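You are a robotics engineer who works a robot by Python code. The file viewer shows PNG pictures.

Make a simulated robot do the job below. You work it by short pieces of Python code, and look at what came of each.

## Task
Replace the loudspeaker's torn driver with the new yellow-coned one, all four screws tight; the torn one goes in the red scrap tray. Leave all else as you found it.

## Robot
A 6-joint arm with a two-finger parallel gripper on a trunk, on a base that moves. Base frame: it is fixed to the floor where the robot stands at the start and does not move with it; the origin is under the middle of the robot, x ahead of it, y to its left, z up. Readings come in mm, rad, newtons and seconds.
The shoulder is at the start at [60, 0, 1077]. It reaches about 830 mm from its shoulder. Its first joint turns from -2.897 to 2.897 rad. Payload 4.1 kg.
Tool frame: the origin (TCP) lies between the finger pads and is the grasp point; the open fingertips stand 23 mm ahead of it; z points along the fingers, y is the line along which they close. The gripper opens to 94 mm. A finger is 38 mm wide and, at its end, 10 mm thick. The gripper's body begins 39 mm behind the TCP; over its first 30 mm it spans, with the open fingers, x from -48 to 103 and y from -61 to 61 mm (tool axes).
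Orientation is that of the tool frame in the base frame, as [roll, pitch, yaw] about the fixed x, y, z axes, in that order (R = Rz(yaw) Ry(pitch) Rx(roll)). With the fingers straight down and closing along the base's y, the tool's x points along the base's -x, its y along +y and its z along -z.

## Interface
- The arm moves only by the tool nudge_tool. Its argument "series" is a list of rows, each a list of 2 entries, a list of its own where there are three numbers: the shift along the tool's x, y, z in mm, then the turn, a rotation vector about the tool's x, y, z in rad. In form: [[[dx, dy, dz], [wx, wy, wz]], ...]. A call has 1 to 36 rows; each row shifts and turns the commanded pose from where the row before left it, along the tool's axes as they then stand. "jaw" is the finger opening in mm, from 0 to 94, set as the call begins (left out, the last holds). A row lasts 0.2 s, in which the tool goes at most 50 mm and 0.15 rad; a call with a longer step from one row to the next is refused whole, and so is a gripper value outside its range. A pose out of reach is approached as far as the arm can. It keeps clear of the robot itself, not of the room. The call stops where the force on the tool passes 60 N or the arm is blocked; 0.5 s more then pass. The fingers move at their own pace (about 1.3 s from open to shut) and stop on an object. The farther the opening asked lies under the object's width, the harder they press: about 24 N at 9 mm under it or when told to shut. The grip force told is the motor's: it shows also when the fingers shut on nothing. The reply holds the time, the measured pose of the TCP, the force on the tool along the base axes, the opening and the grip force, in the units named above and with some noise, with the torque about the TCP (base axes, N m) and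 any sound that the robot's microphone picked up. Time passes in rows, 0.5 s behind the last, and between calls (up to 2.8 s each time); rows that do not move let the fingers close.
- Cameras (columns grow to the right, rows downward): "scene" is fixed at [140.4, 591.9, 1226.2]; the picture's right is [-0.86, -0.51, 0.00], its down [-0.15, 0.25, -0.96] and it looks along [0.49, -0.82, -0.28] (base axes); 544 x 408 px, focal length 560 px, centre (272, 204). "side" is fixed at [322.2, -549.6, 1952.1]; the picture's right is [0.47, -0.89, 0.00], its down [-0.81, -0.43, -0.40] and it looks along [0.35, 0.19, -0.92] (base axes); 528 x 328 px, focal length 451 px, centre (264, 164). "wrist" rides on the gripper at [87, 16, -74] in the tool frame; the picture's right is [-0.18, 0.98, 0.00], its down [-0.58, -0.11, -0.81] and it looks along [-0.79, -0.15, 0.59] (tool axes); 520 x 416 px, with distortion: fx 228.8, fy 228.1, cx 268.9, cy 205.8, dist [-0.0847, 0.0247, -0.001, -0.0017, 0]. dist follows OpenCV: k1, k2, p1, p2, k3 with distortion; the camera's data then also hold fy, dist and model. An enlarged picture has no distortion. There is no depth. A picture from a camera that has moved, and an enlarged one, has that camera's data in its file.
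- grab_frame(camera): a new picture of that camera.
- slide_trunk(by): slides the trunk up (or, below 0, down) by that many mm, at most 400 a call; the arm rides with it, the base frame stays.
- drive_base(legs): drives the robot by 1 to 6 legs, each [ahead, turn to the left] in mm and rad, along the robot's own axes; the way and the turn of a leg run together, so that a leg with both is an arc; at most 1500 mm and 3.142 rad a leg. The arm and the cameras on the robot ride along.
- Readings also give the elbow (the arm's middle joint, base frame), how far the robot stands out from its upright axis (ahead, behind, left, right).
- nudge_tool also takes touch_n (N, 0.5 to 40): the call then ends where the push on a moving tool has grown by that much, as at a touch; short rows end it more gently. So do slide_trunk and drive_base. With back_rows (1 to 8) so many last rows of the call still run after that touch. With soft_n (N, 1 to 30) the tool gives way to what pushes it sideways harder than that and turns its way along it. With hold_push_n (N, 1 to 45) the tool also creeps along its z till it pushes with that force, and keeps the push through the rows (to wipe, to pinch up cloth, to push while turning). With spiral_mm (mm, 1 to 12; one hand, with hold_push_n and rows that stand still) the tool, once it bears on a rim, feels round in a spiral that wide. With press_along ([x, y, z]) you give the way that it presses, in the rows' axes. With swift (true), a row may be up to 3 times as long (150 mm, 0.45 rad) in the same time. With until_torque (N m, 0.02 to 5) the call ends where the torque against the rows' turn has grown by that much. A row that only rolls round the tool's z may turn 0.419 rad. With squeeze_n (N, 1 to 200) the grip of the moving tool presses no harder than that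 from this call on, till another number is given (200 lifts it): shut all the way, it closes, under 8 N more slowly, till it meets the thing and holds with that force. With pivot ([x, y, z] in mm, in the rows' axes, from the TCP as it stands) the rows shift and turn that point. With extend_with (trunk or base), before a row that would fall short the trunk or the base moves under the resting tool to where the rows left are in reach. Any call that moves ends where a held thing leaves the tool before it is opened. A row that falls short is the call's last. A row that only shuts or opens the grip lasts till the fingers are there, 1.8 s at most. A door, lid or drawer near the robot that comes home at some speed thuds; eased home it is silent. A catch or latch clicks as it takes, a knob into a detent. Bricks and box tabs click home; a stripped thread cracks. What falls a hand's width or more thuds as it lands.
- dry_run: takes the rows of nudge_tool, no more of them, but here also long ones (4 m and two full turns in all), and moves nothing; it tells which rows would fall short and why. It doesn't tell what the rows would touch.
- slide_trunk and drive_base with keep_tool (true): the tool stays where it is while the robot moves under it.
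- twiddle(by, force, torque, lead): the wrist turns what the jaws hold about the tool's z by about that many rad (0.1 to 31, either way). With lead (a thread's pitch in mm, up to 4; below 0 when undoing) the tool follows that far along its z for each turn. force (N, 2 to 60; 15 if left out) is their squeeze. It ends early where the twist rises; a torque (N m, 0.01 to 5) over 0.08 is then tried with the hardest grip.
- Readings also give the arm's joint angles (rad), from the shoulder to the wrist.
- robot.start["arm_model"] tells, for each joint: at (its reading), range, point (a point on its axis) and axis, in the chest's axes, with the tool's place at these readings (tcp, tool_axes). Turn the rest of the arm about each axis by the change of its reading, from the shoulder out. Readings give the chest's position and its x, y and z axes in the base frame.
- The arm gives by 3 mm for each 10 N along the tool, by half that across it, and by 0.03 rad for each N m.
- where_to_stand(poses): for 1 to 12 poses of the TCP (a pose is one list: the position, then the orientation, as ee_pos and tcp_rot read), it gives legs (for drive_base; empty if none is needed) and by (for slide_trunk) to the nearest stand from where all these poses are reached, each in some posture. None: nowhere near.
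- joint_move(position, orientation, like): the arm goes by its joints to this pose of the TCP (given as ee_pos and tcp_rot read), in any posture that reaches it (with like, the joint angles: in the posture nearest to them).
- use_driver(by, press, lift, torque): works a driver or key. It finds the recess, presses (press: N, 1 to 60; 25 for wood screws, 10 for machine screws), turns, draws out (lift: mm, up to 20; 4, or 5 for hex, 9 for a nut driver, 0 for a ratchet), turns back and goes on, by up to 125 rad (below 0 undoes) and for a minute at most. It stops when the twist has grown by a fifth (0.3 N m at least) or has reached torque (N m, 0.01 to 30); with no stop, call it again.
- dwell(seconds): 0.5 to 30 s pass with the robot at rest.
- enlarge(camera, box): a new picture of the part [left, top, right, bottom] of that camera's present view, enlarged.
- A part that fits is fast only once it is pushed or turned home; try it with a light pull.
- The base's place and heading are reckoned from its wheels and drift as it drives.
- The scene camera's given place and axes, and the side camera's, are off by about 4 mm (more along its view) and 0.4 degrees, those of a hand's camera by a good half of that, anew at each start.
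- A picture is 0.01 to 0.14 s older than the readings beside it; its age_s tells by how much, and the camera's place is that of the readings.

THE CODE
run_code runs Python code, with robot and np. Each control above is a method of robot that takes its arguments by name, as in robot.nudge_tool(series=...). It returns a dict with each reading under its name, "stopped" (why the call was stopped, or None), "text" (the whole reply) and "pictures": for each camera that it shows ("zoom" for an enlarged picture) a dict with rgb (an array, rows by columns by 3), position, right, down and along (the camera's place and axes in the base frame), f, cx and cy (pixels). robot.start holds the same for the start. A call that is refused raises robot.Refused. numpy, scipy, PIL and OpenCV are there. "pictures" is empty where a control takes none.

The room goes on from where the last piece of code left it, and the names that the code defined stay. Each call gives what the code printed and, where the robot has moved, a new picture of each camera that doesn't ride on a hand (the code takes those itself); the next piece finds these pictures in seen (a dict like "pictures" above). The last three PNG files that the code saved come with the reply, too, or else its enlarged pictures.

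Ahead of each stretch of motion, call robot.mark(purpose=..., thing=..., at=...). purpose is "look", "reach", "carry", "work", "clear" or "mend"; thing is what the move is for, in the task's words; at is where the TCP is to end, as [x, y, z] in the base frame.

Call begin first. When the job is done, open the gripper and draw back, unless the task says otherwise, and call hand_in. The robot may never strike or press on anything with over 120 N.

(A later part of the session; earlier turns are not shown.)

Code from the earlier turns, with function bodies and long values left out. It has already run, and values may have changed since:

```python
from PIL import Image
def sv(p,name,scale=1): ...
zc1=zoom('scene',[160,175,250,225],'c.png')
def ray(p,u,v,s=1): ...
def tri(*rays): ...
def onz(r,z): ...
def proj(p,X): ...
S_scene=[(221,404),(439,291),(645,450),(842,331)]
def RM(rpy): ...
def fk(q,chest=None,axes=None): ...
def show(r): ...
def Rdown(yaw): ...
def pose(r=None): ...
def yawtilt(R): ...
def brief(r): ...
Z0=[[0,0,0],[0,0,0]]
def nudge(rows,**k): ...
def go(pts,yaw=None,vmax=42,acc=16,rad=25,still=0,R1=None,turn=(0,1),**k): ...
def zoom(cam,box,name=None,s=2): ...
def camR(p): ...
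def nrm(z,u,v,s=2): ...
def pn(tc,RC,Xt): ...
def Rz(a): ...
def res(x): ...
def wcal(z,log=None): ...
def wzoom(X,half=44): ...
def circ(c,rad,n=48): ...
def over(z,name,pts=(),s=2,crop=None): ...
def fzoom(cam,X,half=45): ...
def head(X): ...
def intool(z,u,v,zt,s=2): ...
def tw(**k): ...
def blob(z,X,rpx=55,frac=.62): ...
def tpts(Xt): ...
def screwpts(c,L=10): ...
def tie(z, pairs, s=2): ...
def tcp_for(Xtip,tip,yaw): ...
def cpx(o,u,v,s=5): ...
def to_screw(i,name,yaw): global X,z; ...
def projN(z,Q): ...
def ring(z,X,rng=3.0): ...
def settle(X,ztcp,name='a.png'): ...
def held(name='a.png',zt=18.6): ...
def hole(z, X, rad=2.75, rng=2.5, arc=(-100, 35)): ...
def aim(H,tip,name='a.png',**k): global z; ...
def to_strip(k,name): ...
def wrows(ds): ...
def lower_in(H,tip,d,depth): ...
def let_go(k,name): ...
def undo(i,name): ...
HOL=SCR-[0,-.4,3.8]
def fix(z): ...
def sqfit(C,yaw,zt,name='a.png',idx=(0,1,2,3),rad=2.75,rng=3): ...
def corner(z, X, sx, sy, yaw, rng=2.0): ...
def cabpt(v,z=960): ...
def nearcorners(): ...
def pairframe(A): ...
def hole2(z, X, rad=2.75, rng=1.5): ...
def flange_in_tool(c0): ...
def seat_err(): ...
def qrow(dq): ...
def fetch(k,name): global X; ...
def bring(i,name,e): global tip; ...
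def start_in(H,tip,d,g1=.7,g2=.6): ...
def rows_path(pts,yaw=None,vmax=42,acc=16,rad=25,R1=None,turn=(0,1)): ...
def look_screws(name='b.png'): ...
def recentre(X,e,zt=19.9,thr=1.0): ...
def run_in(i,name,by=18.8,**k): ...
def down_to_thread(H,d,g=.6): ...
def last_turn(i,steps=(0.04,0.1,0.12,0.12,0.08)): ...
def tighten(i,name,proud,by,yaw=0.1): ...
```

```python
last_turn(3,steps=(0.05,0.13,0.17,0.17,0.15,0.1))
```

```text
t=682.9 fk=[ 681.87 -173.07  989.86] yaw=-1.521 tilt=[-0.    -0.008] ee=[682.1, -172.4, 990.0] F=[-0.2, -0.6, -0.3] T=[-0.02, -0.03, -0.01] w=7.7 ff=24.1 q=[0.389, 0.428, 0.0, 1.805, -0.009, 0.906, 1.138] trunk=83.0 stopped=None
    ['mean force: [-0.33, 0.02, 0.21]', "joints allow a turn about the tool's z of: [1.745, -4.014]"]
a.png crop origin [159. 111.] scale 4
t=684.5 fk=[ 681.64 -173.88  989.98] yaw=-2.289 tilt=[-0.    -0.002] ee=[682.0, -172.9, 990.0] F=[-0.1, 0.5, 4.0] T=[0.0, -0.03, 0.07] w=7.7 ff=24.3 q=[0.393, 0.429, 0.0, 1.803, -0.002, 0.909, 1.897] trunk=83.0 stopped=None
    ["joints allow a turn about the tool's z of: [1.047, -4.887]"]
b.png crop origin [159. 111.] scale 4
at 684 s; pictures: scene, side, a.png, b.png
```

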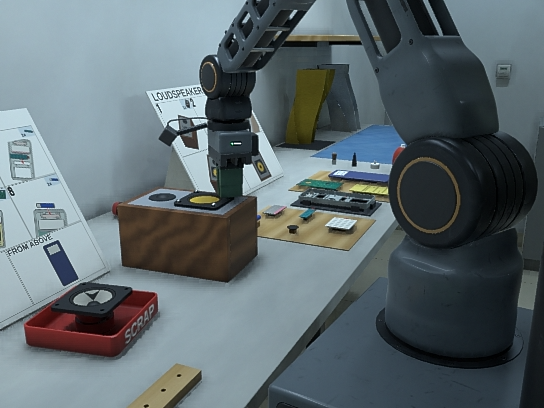

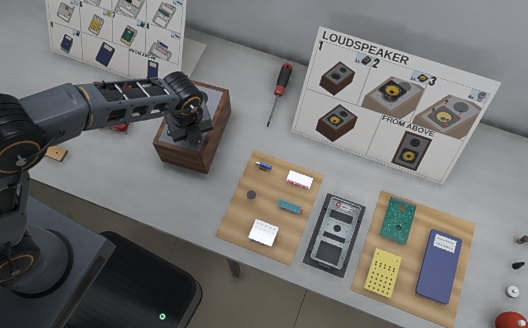

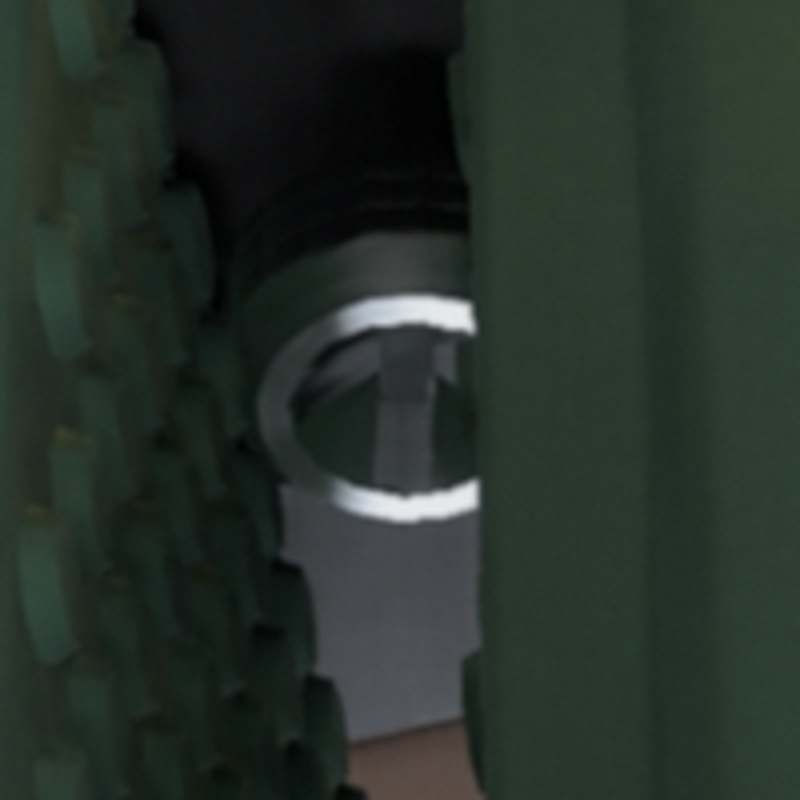

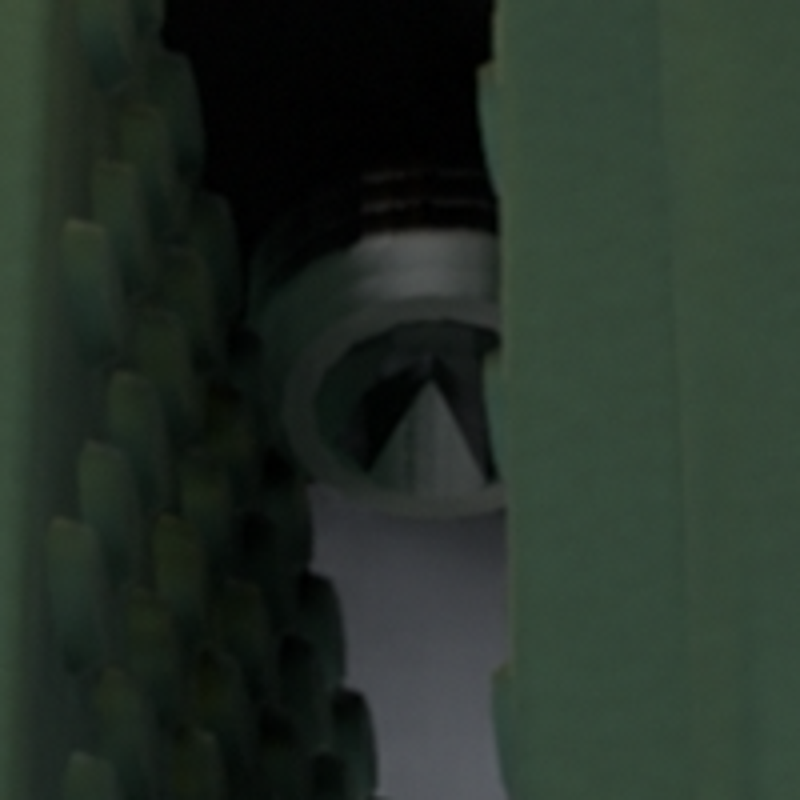

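```python
robot.mark(purpose='clear',thing='loudspeaker',at=[520,-260,1120])
nudge([Z0],jaw=30)
p,R=pose()
r=go([[p[0],p[1],1060],[520,-260,1120]],rad=35,jaw=50)
zf=zoom('scene',[160,175,250,225],'a.png')
zg=zoom('side',[160,103,215,148],'b.png')
A=Image.new('RGB',(1280,640))
for k,z_ in enumerate((zc1,zf)):
    for i,(u,v) in enumerate(S_scene):
        A.paste(Image.fromarray(z_['rgb']).crop((u//2-26,v//2-18,u//2+27,v//2+35)).resize((320,320),Image.BICUBIC),(320*i,320*k))
A.save('c.png')
```

```text
t=685.2 fk=[ 681.64 -173.88  989.08] yaw=-2.291 tilt=[-0.001 -0.001] ee=[681.7, -172.2, 989.0] F=[0.5, 0.1, 0.3] T=[-0.05, 0.0, 0.0] w=29.6 ff=0.1 q=[0.393, 0.431, 0.0, 1.803, -0.002, 0.908, 1.899] trunk=83.0 stopped=None
    ['mean force: [0.22, 0.15, 1.48]', "joints allow a turn about the tool's z of: [1.047, -4.887]"]
t=687.5 fk=[ 520.75 -259.89 1121.43] yaw=-2.289 tilt=[-0.001 -0.002] ee=[521.5, -258.4, 1122.1] F=[-0.3, -0.6, -0.1] T=[0.0, 0.0, 0.0] w=50.5 ff=0.0 q=[0.791, 0.003, 0.0, 1.944, -0.002, 1.194, 1.499] trunk=83.0 stopped=None
    ["joints allow a turn about the tool's z of: [1.396, -4.363]"]
at 687 s; pictures: scene, side, a.png, b.png, c.png
```

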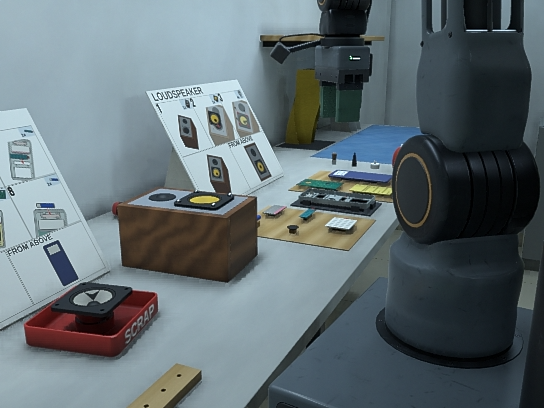

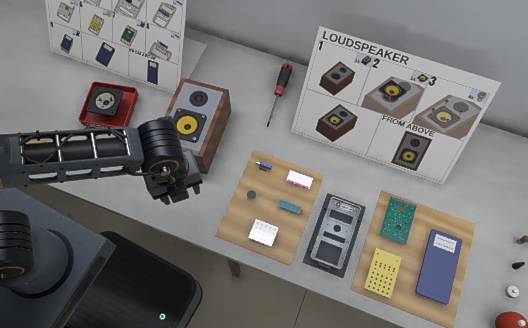

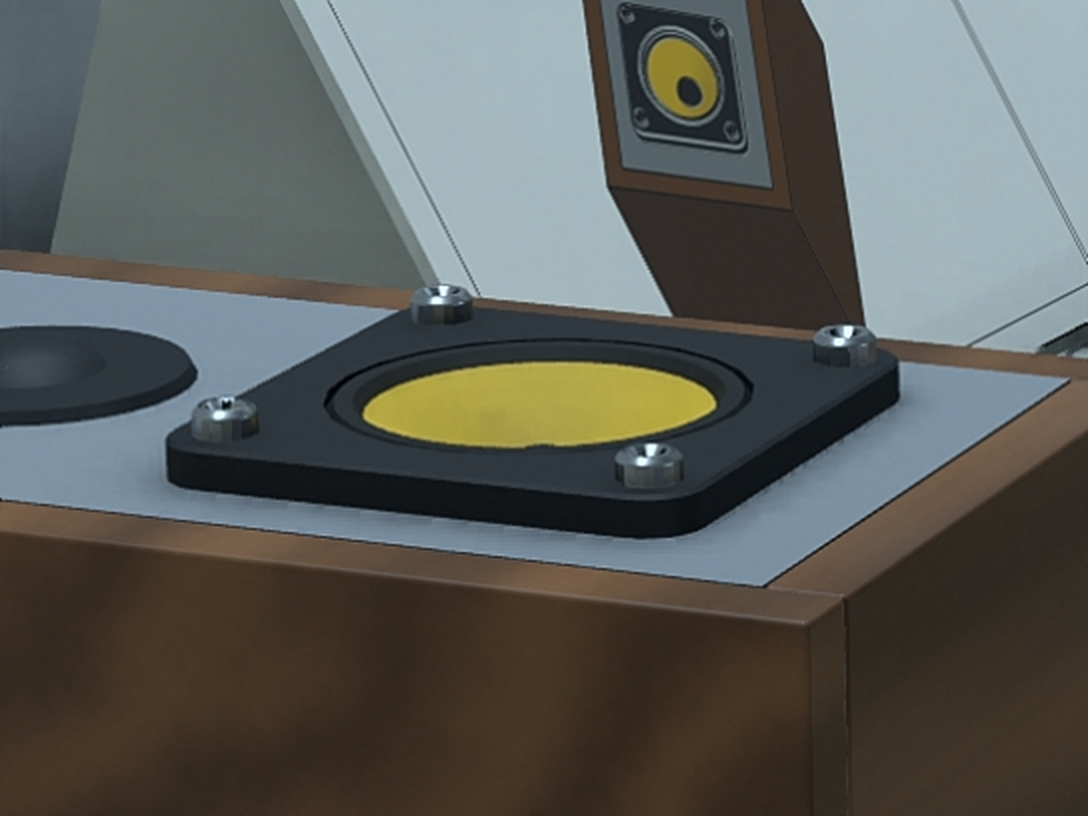

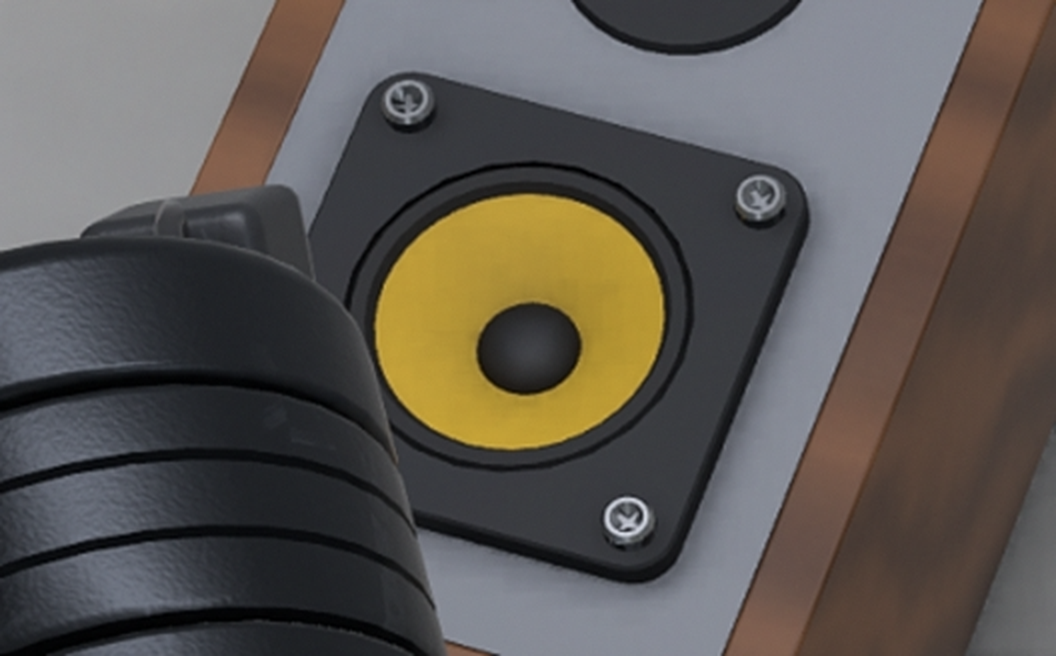

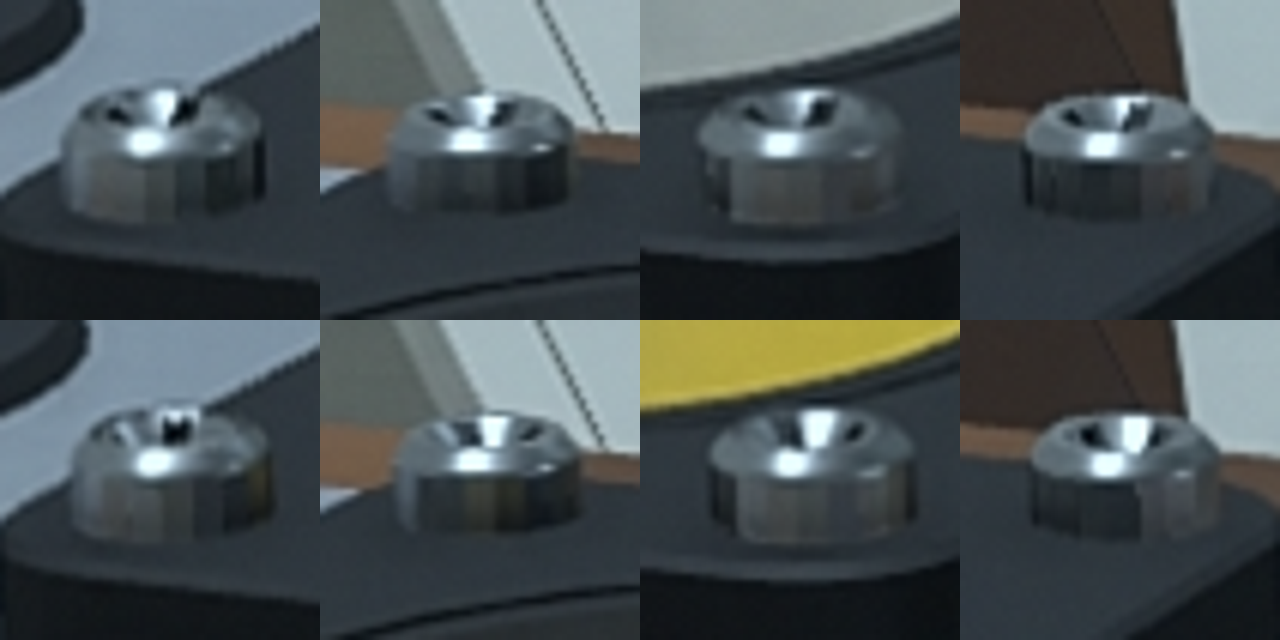

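Request:
hand_in()

```text
Handed in.
```

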